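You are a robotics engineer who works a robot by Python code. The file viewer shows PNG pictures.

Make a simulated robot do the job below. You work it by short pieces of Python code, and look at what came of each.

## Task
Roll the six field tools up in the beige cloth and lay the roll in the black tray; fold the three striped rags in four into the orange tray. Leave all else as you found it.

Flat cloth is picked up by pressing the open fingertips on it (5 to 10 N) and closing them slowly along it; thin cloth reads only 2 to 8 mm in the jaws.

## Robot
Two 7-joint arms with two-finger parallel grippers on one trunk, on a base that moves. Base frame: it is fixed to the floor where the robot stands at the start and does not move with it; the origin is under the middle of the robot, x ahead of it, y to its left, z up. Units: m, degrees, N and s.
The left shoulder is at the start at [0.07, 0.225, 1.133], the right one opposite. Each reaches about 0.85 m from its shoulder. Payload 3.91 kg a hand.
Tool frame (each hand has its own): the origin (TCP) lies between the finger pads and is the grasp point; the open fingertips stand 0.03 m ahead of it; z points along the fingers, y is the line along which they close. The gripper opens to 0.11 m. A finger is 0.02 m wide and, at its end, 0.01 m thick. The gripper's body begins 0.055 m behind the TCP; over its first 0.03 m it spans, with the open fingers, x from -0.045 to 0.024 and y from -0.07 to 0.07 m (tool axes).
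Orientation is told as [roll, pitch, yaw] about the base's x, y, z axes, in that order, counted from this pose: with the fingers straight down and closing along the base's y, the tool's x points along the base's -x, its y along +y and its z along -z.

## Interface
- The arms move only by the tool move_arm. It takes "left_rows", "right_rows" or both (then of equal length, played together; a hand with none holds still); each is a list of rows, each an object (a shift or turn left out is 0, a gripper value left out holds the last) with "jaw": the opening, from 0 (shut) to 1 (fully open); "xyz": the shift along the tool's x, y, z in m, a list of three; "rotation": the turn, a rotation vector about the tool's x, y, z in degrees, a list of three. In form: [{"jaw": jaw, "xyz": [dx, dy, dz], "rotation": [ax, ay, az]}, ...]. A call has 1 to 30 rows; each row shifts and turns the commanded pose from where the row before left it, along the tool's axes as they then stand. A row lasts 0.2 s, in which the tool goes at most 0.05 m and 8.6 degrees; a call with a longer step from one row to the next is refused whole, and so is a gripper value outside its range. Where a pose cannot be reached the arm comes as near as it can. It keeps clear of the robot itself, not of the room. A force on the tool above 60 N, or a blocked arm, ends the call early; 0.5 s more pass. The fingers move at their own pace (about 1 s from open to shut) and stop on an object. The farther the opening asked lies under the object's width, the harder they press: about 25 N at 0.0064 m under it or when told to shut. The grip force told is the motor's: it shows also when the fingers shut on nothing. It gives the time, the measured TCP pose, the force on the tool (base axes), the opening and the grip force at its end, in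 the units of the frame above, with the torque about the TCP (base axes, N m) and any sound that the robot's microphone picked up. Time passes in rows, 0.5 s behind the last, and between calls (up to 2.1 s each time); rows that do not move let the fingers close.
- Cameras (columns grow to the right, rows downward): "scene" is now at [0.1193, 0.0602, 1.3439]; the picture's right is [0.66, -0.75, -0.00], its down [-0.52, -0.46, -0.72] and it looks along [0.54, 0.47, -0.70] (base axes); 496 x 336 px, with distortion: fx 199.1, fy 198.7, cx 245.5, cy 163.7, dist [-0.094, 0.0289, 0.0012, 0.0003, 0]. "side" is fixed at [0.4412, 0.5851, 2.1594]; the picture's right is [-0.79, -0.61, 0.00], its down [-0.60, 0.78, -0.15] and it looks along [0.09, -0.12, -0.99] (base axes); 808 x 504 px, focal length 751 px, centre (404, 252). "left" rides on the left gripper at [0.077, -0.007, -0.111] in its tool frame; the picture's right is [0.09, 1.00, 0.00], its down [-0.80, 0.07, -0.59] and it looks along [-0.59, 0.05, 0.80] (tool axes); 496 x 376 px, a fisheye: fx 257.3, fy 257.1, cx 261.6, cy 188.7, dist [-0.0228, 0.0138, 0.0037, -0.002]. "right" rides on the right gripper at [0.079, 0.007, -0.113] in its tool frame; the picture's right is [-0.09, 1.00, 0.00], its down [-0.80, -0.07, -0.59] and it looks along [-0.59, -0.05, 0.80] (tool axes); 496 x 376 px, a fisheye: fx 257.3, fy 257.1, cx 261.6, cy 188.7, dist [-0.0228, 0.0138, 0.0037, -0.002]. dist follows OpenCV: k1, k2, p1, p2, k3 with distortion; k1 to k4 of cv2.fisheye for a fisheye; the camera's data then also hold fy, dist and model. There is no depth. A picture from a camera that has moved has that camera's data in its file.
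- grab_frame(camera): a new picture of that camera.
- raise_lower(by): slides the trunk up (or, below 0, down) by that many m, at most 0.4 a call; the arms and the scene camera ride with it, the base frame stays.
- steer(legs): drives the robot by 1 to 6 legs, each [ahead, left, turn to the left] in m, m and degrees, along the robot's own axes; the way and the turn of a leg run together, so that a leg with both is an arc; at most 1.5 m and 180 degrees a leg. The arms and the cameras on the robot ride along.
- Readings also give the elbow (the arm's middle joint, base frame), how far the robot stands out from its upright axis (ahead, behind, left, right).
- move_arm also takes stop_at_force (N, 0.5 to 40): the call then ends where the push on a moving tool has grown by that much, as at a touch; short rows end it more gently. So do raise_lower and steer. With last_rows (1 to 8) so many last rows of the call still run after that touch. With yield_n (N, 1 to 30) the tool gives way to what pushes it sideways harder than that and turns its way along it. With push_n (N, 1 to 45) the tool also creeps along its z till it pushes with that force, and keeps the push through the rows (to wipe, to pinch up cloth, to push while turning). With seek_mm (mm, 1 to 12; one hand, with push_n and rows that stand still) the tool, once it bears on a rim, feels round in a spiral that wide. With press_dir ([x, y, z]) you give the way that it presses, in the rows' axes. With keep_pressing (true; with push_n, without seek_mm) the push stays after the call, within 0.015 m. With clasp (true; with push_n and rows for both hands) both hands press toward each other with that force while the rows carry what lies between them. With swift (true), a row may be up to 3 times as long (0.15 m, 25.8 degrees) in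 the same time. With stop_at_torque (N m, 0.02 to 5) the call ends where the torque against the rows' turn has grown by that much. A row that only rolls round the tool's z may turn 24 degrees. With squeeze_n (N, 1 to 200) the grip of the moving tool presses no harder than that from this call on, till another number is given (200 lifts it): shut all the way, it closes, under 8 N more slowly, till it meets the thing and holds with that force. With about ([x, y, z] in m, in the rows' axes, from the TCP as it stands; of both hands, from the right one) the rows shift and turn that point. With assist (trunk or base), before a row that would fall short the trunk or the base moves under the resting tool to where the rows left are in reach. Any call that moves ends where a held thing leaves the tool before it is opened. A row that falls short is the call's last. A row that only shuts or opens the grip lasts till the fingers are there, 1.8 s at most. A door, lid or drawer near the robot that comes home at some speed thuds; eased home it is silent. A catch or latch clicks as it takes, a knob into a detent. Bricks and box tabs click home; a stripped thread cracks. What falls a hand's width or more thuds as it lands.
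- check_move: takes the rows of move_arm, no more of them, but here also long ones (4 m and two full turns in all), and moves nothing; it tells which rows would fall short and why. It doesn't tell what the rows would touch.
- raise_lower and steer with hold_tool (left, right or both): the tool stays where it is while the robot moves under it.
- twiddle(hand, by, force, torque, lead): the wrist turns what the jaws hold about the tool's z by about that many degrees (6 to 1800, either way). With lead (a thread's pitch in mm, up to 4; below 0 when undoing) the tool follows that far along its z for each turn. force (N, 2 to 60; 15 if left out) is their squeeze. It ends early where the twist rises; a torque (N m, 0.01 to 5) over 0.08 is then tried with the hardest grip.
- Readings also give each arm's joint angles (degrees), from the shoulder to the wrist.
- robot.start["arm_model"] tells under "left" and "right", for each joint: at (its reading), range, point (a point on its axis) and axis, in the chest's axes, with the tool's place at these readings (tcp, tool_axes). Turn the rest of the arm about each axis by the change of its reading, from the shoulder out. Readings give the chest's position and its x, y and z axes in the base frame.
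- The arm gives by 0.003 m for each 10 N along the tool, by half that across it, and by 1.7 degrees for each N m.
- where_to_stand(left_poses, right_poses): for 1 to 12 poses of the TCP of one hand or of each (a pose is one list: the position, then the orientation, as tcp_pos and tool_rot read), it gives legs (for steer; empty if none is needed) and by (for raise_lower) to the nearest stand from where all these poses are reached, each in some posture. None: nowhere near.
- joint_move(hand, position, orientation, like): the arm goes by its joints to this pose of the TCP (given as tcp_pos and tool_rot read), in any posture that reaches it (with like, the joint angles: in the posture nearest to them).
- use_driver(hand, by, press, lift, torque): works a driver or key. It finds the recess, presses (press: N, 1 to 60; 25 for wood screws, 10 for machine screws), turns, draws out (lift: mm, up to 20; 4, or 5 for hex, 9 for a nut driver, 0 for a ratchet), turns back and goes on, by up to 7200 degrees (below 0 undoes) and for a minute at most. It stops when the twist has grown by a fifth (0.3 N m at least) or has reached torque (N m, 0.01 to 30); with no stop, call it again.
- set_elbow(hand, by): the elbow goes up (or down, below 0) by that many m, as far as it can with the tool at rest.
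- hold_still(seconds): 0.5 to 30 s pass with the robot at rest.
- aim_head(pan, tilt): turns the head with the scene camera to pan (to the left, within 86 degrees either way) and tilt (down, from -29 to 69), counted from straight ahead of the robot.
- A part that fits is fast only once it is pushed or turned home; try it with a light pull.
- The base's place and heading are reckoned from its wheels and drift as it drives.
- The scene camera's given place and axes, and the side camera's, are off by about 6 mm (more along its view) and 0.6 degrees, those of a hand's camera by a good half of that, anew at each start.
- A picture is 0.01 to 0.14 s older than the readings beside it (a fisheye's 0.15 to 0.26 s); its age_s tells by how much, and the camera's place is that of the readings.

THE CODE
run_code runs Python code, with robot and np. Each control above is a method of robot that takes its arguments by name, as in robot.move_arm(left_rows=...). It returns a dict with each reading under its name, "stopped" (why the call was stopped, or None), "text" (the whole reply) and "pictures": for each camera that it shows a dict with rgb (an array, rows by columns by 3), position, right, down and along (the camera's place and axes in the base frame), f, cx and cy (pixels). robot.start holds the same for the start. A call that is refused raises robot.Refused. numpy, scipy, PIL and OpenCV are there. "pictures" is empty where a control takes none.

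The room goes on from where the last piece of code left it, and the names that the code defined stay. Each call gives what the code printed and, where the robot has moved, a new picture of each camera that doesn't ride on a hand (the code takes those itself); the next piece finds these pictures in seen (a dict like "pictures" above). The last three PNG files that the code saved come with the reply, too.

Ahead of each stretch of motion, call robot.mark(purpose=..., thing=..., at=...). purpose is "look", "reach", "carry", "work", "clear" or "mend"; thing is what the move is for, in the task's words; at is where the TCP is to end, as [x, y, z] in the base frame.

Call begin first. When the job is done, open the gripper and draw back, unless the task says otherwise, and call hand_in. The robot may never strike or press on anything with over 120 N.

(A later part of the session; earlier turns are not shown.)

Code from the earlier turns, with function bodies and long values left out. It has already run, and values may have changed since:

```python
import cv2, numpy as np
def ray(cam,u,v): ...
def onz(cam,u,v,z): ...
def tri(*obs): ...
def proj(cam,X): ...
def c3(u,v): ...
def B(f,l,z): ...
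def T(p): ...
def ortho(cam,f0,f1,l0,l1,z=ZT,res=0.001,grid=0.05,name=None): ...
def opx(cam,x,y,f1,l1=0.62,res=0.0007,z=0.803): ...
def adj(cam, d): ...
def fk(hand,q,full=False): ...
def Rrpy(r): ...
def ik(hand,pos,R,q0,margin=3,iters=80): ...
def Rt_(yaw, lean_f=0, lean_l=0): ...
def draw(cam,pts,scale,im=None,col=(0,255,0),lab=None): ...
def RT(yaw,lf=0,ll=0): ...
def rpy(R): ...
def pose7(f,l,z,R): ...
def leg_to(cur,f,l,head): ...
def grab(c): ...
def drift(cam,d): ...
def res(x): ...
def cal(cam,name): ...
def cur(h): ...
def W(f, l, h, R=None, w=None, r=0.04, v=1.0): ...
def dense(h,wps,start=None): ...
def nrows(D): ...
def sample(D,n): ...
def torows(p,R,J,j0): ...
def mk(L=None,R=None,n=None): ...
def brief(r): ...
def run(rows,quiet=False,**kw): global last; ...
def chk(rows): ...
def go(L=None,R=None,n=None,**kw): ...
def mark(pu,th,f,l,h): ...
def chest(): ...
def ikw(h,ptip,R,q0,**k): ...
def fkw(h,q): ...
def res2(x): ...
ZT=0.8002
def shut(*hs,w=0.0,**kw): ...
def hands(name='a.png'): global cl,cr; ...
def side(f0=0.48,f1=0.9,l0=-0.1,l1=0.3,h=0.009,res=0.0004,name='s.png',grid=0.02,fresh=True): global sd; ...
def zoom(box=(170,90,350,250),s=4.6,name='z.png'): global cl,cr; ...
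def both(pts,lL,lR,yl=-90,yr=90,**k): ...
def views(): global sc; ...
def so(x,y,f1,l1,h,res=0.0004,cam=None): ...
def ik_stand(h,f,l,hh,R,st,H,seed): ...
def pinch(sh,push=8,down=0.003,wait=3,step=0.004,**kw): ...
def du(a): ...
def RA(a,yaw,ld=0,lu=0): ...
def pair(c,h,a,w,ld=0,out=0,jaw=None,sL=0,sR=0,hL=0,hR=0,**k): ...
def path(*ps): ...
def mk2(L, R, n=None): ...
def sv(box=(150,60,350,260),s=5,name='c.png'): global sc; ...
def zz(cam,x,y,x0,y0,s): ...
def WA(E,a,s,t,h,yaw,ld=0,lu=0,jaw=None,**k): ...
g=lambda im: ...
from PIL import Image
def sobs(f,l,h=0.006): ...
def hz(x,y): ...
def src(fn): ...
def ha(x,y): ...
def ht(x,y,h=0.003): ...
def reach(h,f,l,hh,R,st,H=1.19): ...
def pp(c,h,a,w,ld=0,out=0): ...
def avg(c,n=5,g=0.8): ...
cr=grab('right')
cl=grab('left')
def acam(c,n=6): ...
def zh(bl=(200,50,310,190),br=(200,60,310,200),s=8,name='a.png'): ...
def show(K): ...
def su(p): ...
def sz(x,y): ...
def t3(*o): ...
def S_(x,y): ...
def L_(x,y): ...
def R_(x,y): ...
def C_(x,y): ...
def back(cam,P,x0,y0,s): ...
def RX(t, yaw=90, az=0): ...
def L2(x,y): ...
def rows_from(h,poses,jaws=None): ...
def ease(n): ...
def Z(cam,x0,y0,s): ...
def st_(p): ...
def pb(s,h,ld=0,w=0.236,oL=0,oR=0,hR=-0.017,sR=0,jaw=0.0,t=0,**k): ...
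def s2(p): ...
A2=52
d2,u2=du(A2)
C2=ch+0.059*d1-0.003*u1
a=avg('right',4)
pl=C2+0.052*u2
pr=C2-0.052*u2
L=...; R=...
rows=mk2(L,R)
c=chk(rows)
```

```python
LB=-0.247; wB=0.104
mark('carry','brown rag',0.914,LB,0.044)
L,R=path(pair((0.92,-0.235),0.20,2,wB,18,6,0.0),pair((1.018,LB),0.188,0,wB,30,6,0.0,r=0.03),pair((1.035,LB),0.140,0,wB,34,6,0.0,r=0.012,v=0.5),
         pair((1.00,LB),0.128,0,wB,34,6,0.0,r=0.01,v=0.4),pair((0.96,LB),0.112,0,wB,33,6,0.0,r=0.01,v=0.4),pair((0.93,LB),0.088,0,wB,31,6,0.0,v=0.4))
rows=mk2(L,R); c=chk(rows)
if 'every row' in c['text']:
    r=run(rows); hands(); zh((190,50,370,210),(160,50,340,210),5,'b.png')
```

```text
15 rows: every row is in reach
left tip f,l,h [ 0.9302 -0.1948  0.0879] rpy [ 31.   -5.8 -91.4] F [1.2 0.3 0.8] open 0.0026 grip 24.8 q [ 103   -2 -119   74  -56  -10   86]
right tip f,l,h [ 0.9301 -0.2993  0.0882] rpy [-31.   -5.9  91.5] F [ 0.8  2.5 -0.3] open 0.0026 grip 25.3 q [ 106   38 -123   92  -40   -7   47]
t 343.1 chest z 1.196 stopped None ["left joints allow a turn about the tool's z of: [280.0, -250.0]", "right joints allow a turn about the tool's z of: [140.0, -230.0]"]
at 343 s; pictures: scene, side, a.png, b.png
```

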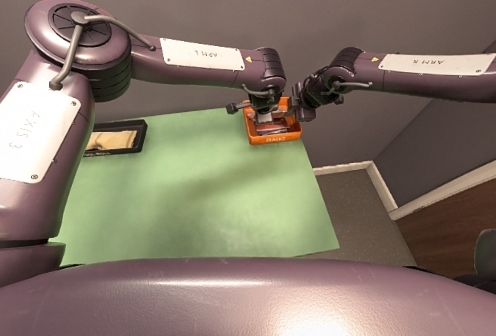

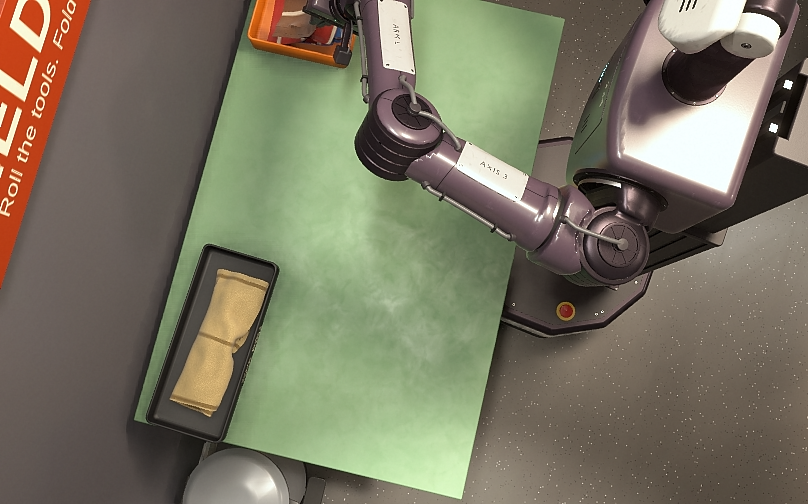

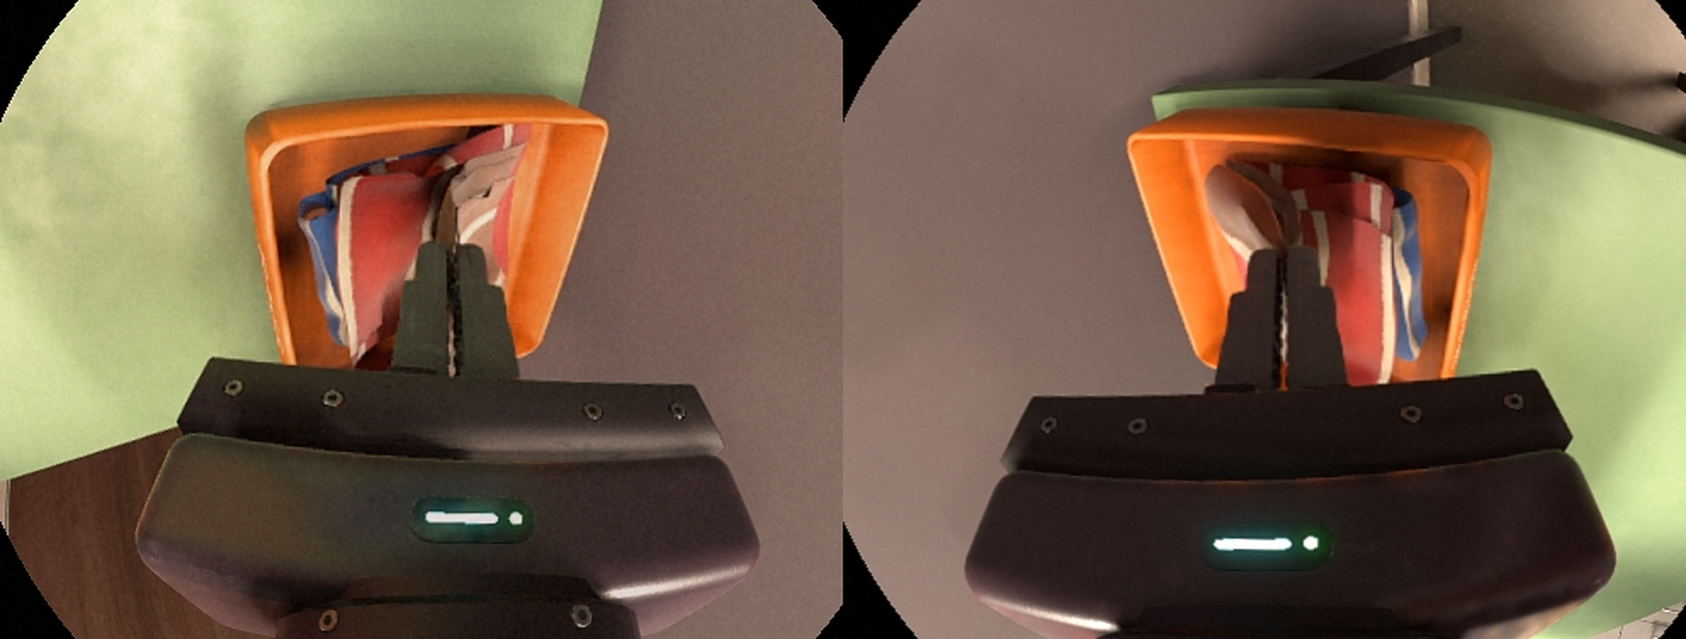

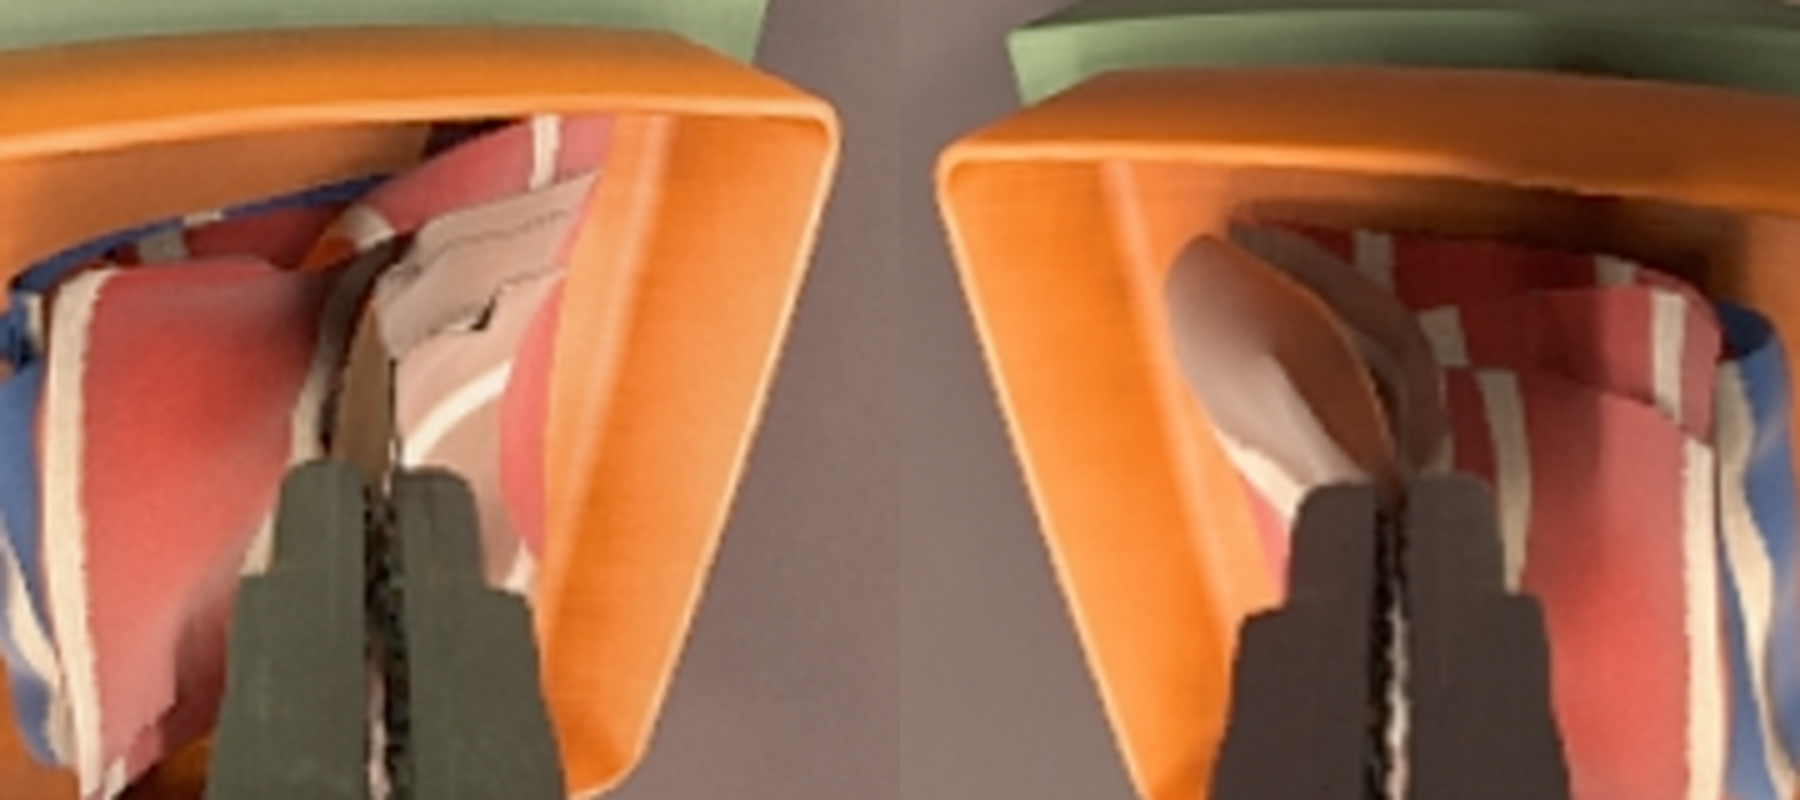

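```python
mark('carry','brown rag',0.917,LB,0.036)
L,R=path(pair((0.919,LB),0.062,0,wB,28,6,0.0,r=0.008,v=0.4),pair((0.918,LB),0.036,0,wB,25,6,0.0,v=0.3))
r=run(mk2(L,R))
mark('clear','brown rag',0.875,LB,0.125)
r=run({'left_rows':[{'jaw':0.017/0.11}],'right_rows':[{'jaw':0.017/0.11}]},quiet=True)
L,R=path(pair((0.908,LB),0.054,0,wB,22,6,0.017,r=0.006,v=0.3),pair((0.897,LB),0.075,0,wB+0.004,18,6,0.02,r=0.01,v=0.5),pair((0.875,LB),0.125,0,0.15,10,6,0.05))
r=run(mk2(L,R))
o=Image.new('RGB',(1600,800)); hands()
ortho(cl,0.86,1.06,-0.345,-0.145,z=ZT+0.04,res=0.00025,grid=0.02,name='t1.png'); ortho(cr,0.86,1.06,-0.345,-0.145,z=ZT+0.04,res=0.00025,grid=0.02,name='t2.png')
o.paste(Image.open('t1.png'),(0,0)); o.paste(Image.open('t2.png'),(800,0)); 
hands(); sv(); o.save('b.png')
```

```text
left tip f,l,h [ 0.9182 -0.1945  0.0364] rpy [ 25.5  -5.6 -91.4] F [-0.5  0.3  1.4] open 0.0026 grip 24.9 q [  98   -4 -122   69  -54   -6   84]
right tip f,l,h [ 0.9181 -0.2994  0.0365] rpy [-25.3  -5.4  91.6] F [1.1 0.9 2.2] open 0.0026 grip 24.9 q [ 100   35 -122   87  -42   -5   44]
t 345.3 chest z 1.1953 stopped None ["left joints allow a turn about the tool's z of: [270.0, -240.0]", "right joints allow a turn about the tool's z of: [150.0, -230.0]"]
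left tip f,l,h [ 0.8747 -0.1714  0.1242] rpy [  9.9  -6.  -90.7] F [-0.3  1.6  0.7] open 0.0506 grip 0.0 q [ 108    4 -113   75  -65   14   82]
right tip f,l,h [ 0.8747 -0.321   0.1244] rpy [-9.9 -6.3 90.2] F [1.5 2.3 0.4] open 0.0499 grip 0.0 q [ 111   36 -119   86  -63   16   44]
t 348.6 chest z 1.1948 stopped None ["left joints allow a turn about the tool's z of: [280.0, -100.0]", "right joints allow a turn about the tool's z of: [140.0, -230.0]"]
at 349 s; pictures: scene, side, a.png, c.png, b.png
```

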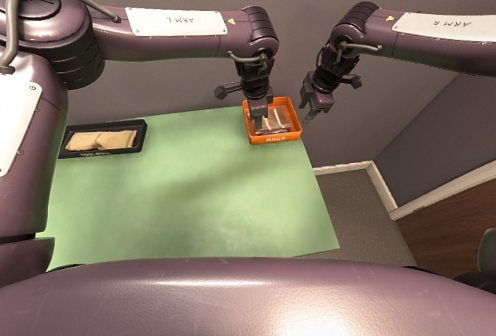

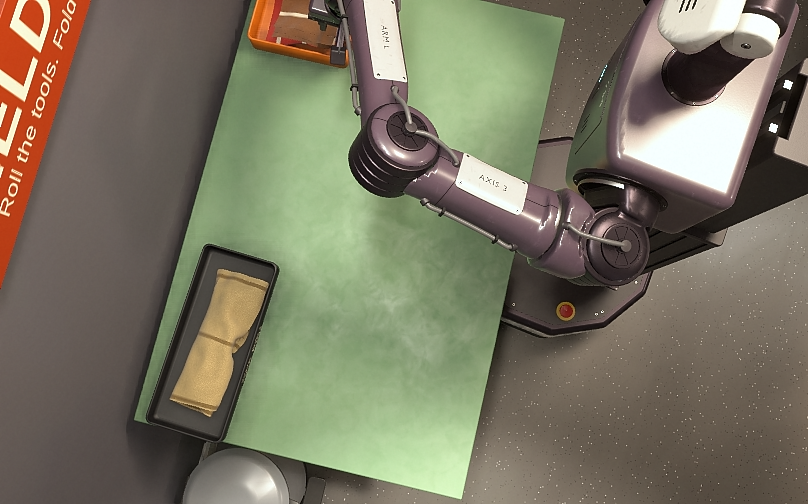

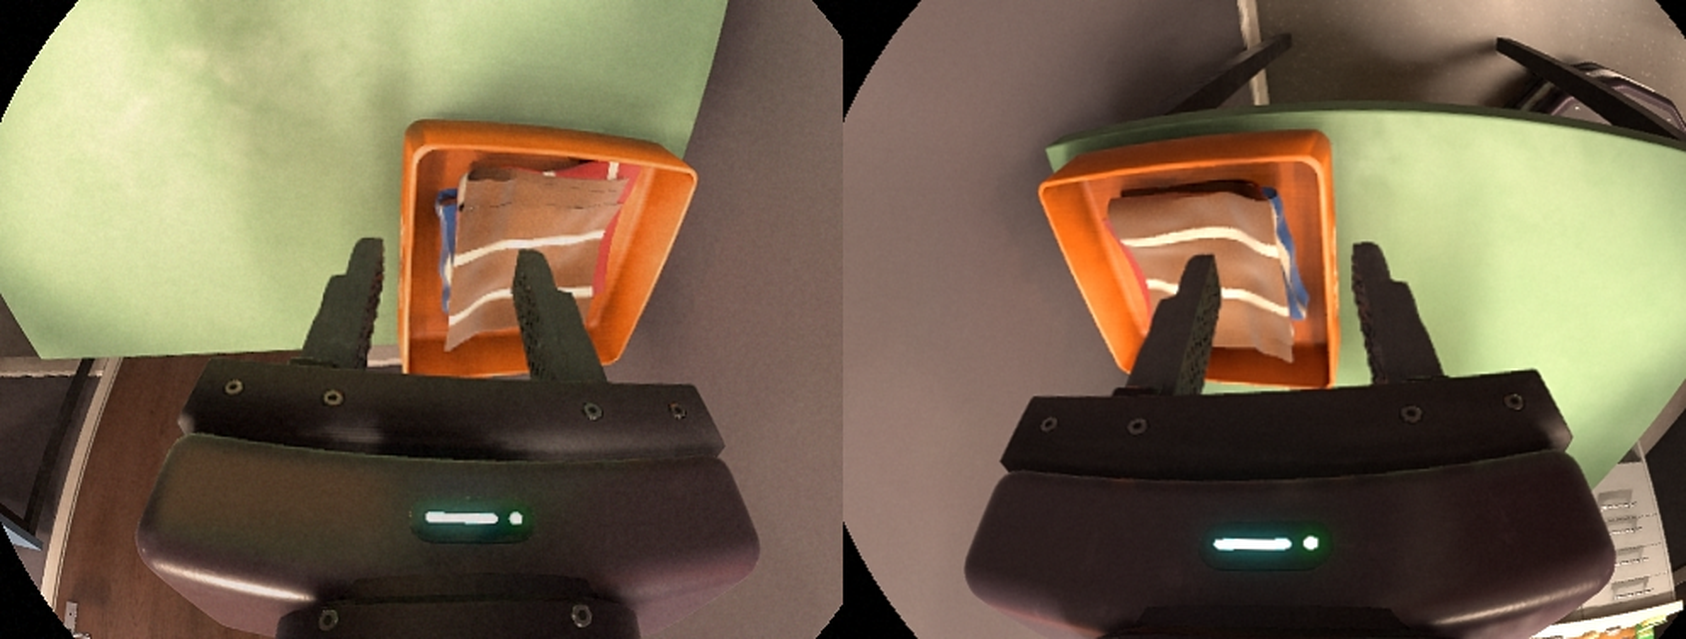

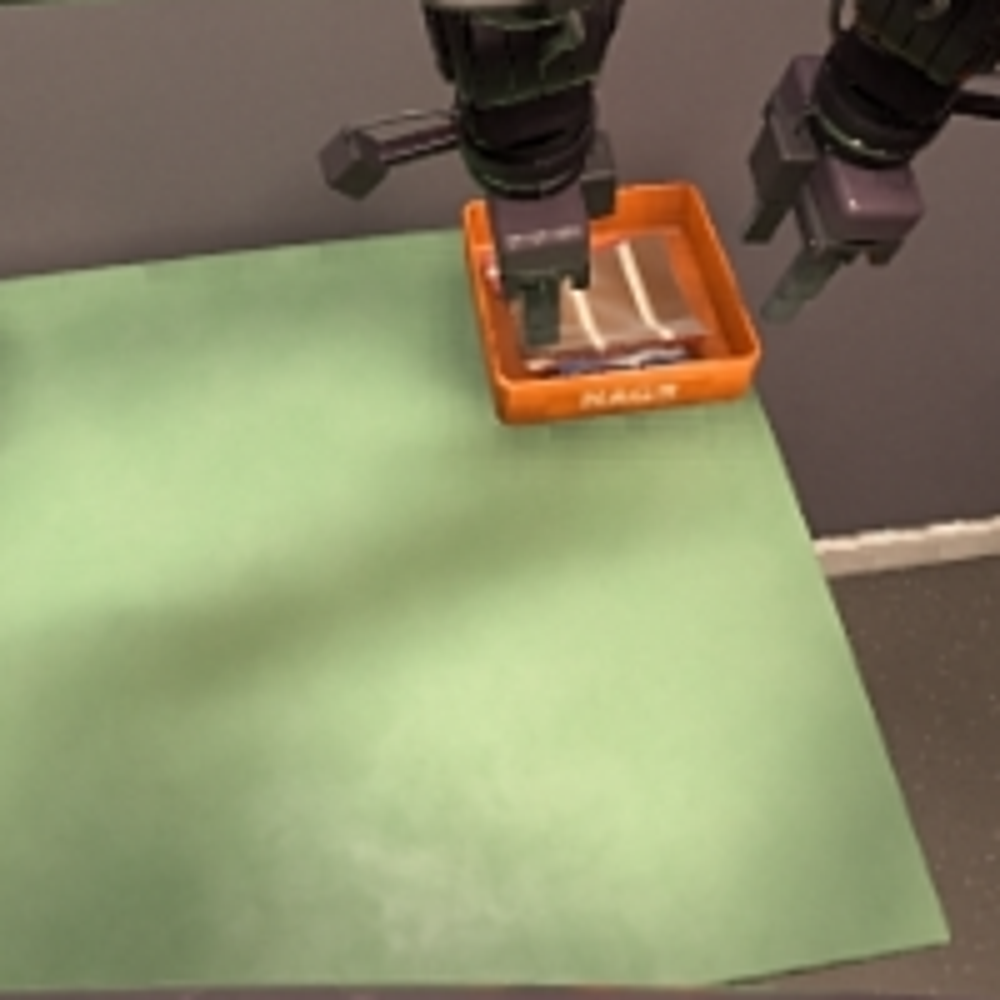

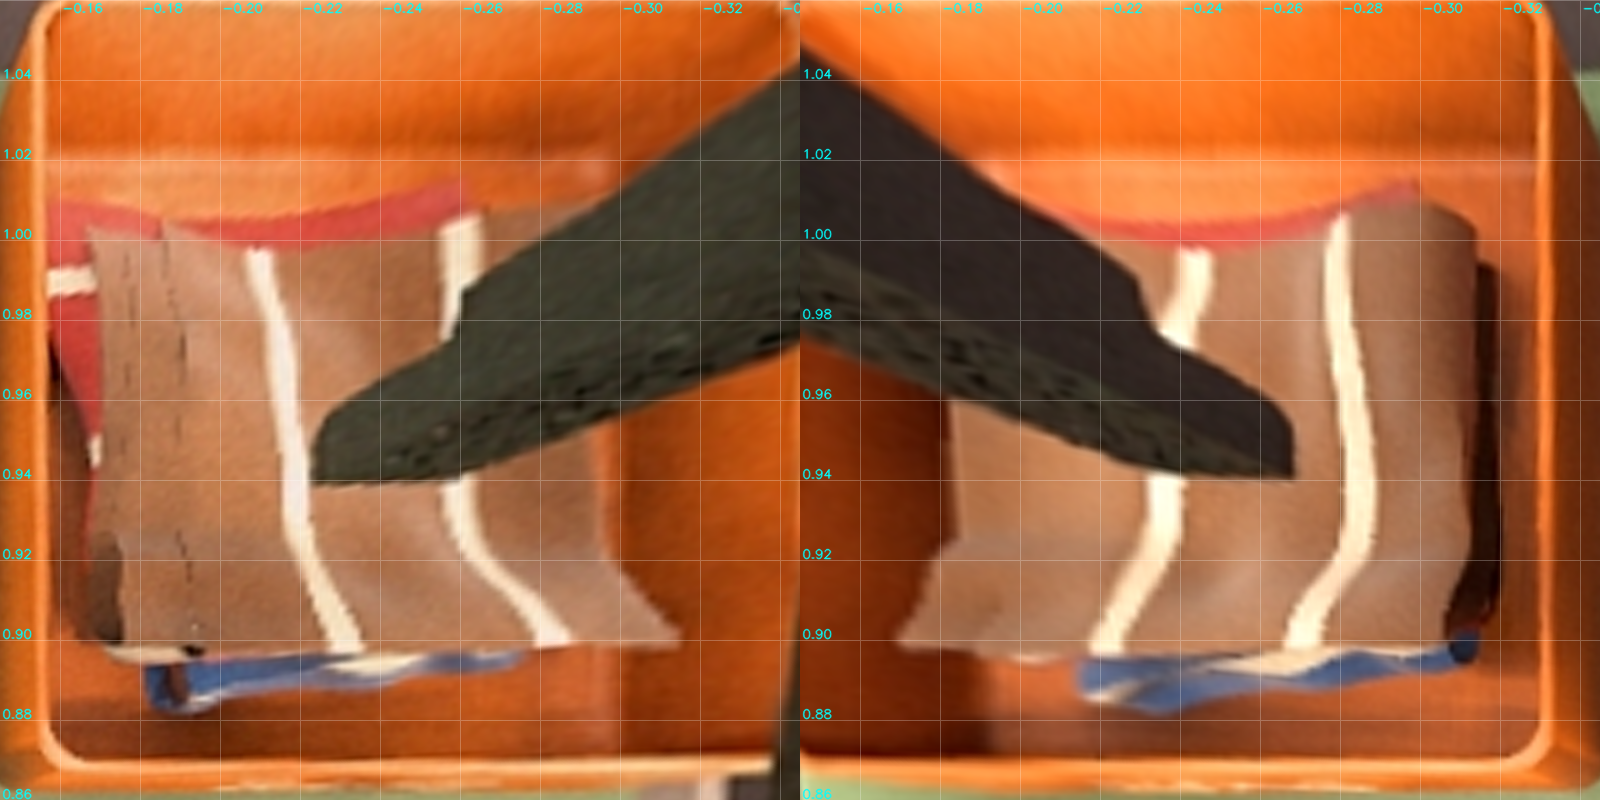

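```python
L,R=path(pair((0.72,-0.19),0.17,0,0.28,0,5,0.08))
rows=mk2(L,R)
print(chk(rows))
```

```text
6 rows: every row is in reach
{'stopped': None, 'text': 'every row is in reach', 'every row is in reach': '', 'pictures': {}}
at 349 s; pictures: scene, side
```

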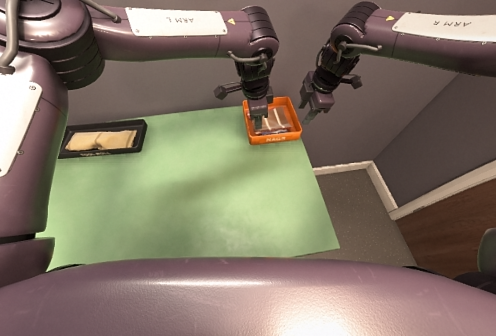

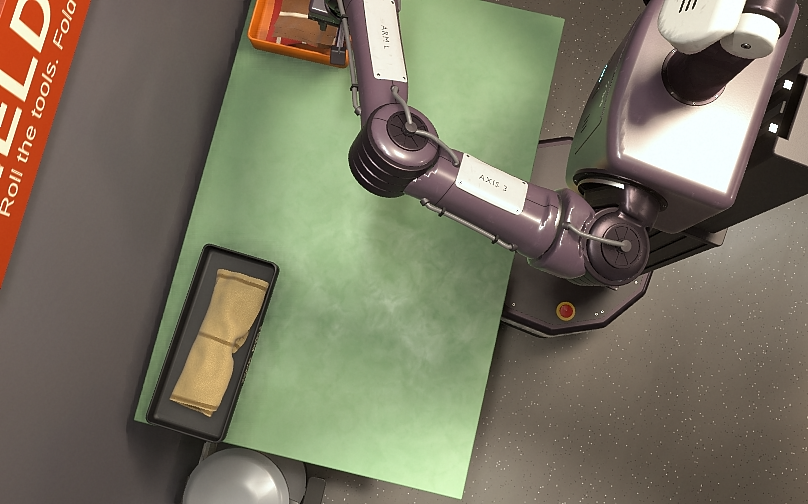

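```python
mark('clear','striped rags',0.72,-0.19,0.17)
r=run(rows)
try:
    print(r['text'] if isinstance(r,dict) else r)
except Exception as e:
    print(e)
hands()
```

```text
left tip f,l,h [ 0.7207 -0.0499  0.17  ] rpy [ -0.1  -5.2 -89.8] F [-0.8  1.4  0.3] open 0.0803 grip 0.0 q [ 119   31 -108  118  -70   20   97]
right tip f,l,h [ 0.7206 -0.331   0.1702] rpy [ 0.1 -4.5 90. ] F [ 0.5  1.8 -0.1] open 0.081 grip 0.1 q [ 125   51 -120  114  -76   22   52]
t 351.4 chest z 1.1948 stopped None ["left joints allow a turn about the tool's z of: [280.0, -80.0]", "right joints allow a turn about the tool's z of: [120.0, -230.0]"]
clock: 351.4
left_tcp_pos: [0.675, 0.2571, 1.0001]
left_tool_rot: [-0.1, -5.2, -65.2]
left_contact_force: [-1.3, 0.9, 0.3]
left_wrist_torque: [-0.02, -0.28, 0.08]
left_opening: 0.0803
left_grasp_force: 0.0
left_joint angles: [118.9, 30.7, -107.9, 118.3, -70.3, 19.8, 96.6]
left_elbow: [0.501, 0.515, 1.319]
right_tcp_pos: [0.794, -0.0031, 1.0003]
right_tool_rot: [0.1, -4.5, 114.6]
right_contact_force: [-0.3, 1.8, -0.1]
right_wrist_torque: [-0.14, 0.03, -0.06]
right_opening: 0.081
right_grasp_force: 0.1
right_joint angles: [125.0, 50.7, -119.9, 113.7, -76.1, 21.6, 52.0]
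right_elbow: [0.666, -0.278, 1.304]
left joints allow a turn about the tool's z of: [280.0, -80.0]
right joints allow a turn about the tool's z of: [120.0, -230.0]
trunk travel left (down, up): [-0.69, 0.25]
robot x, y, heading: [0.3073, 0.0865, 16.6]
stands out: [0.5, 0.26, 0.43, 0.52]
chest position: [0.3127, 0.0821, 1.1948]
chest axes: [[0.9595, 0.2815, -0.004], [-0.2815, 0.9595, 0.0007], [0.004, 0.0004, 1.0]]
head pan, tilt: [0.0, 58.0]
at 351 s; pictures: scene, side, a.png
```

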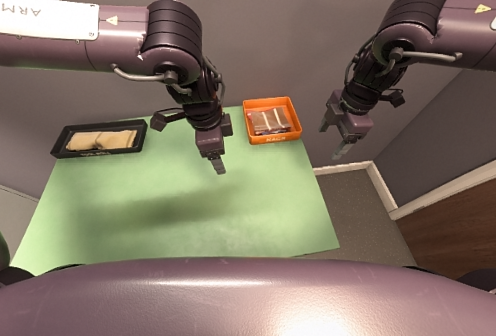

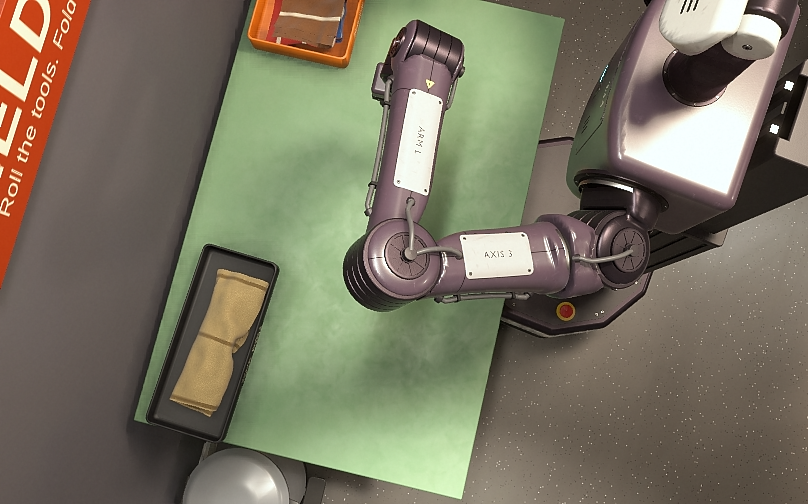

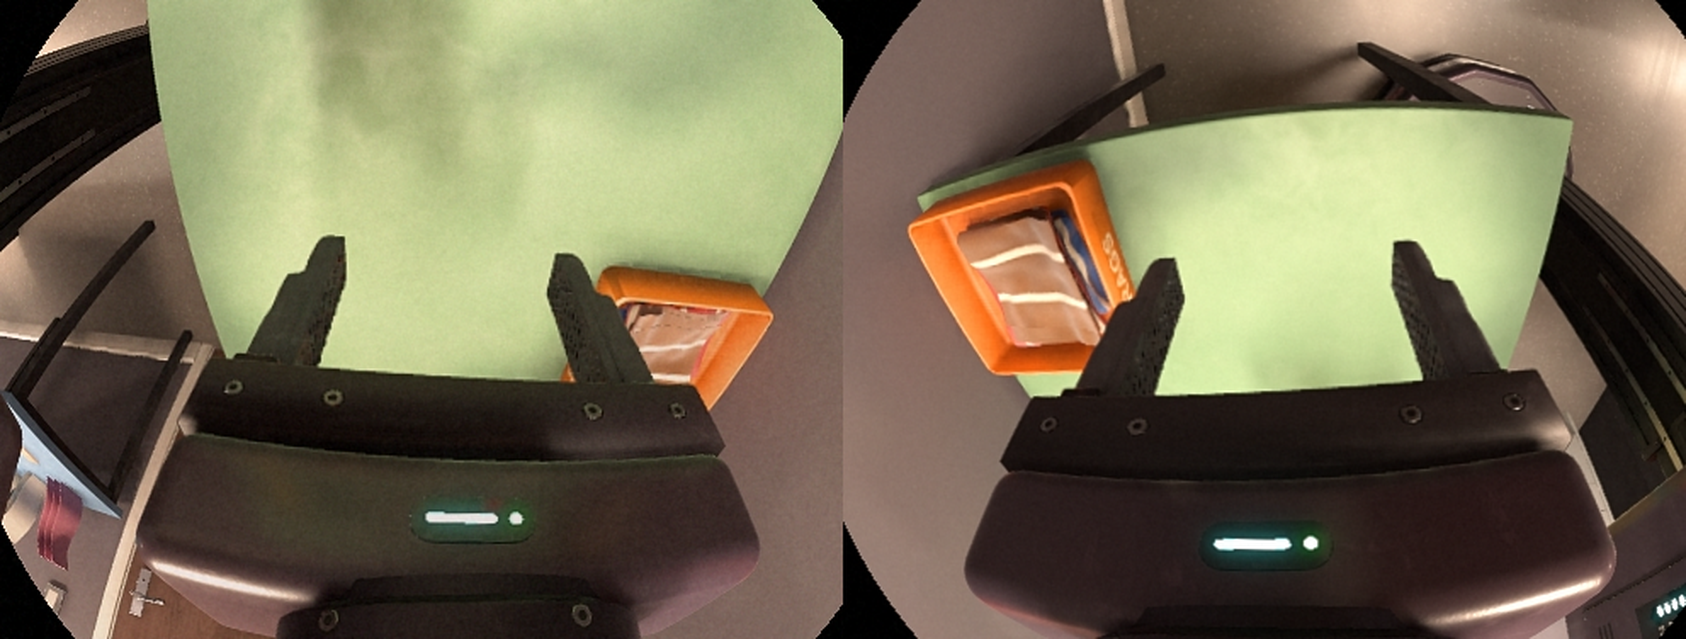

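Request:
hand_in()

```text
Handed in.
```

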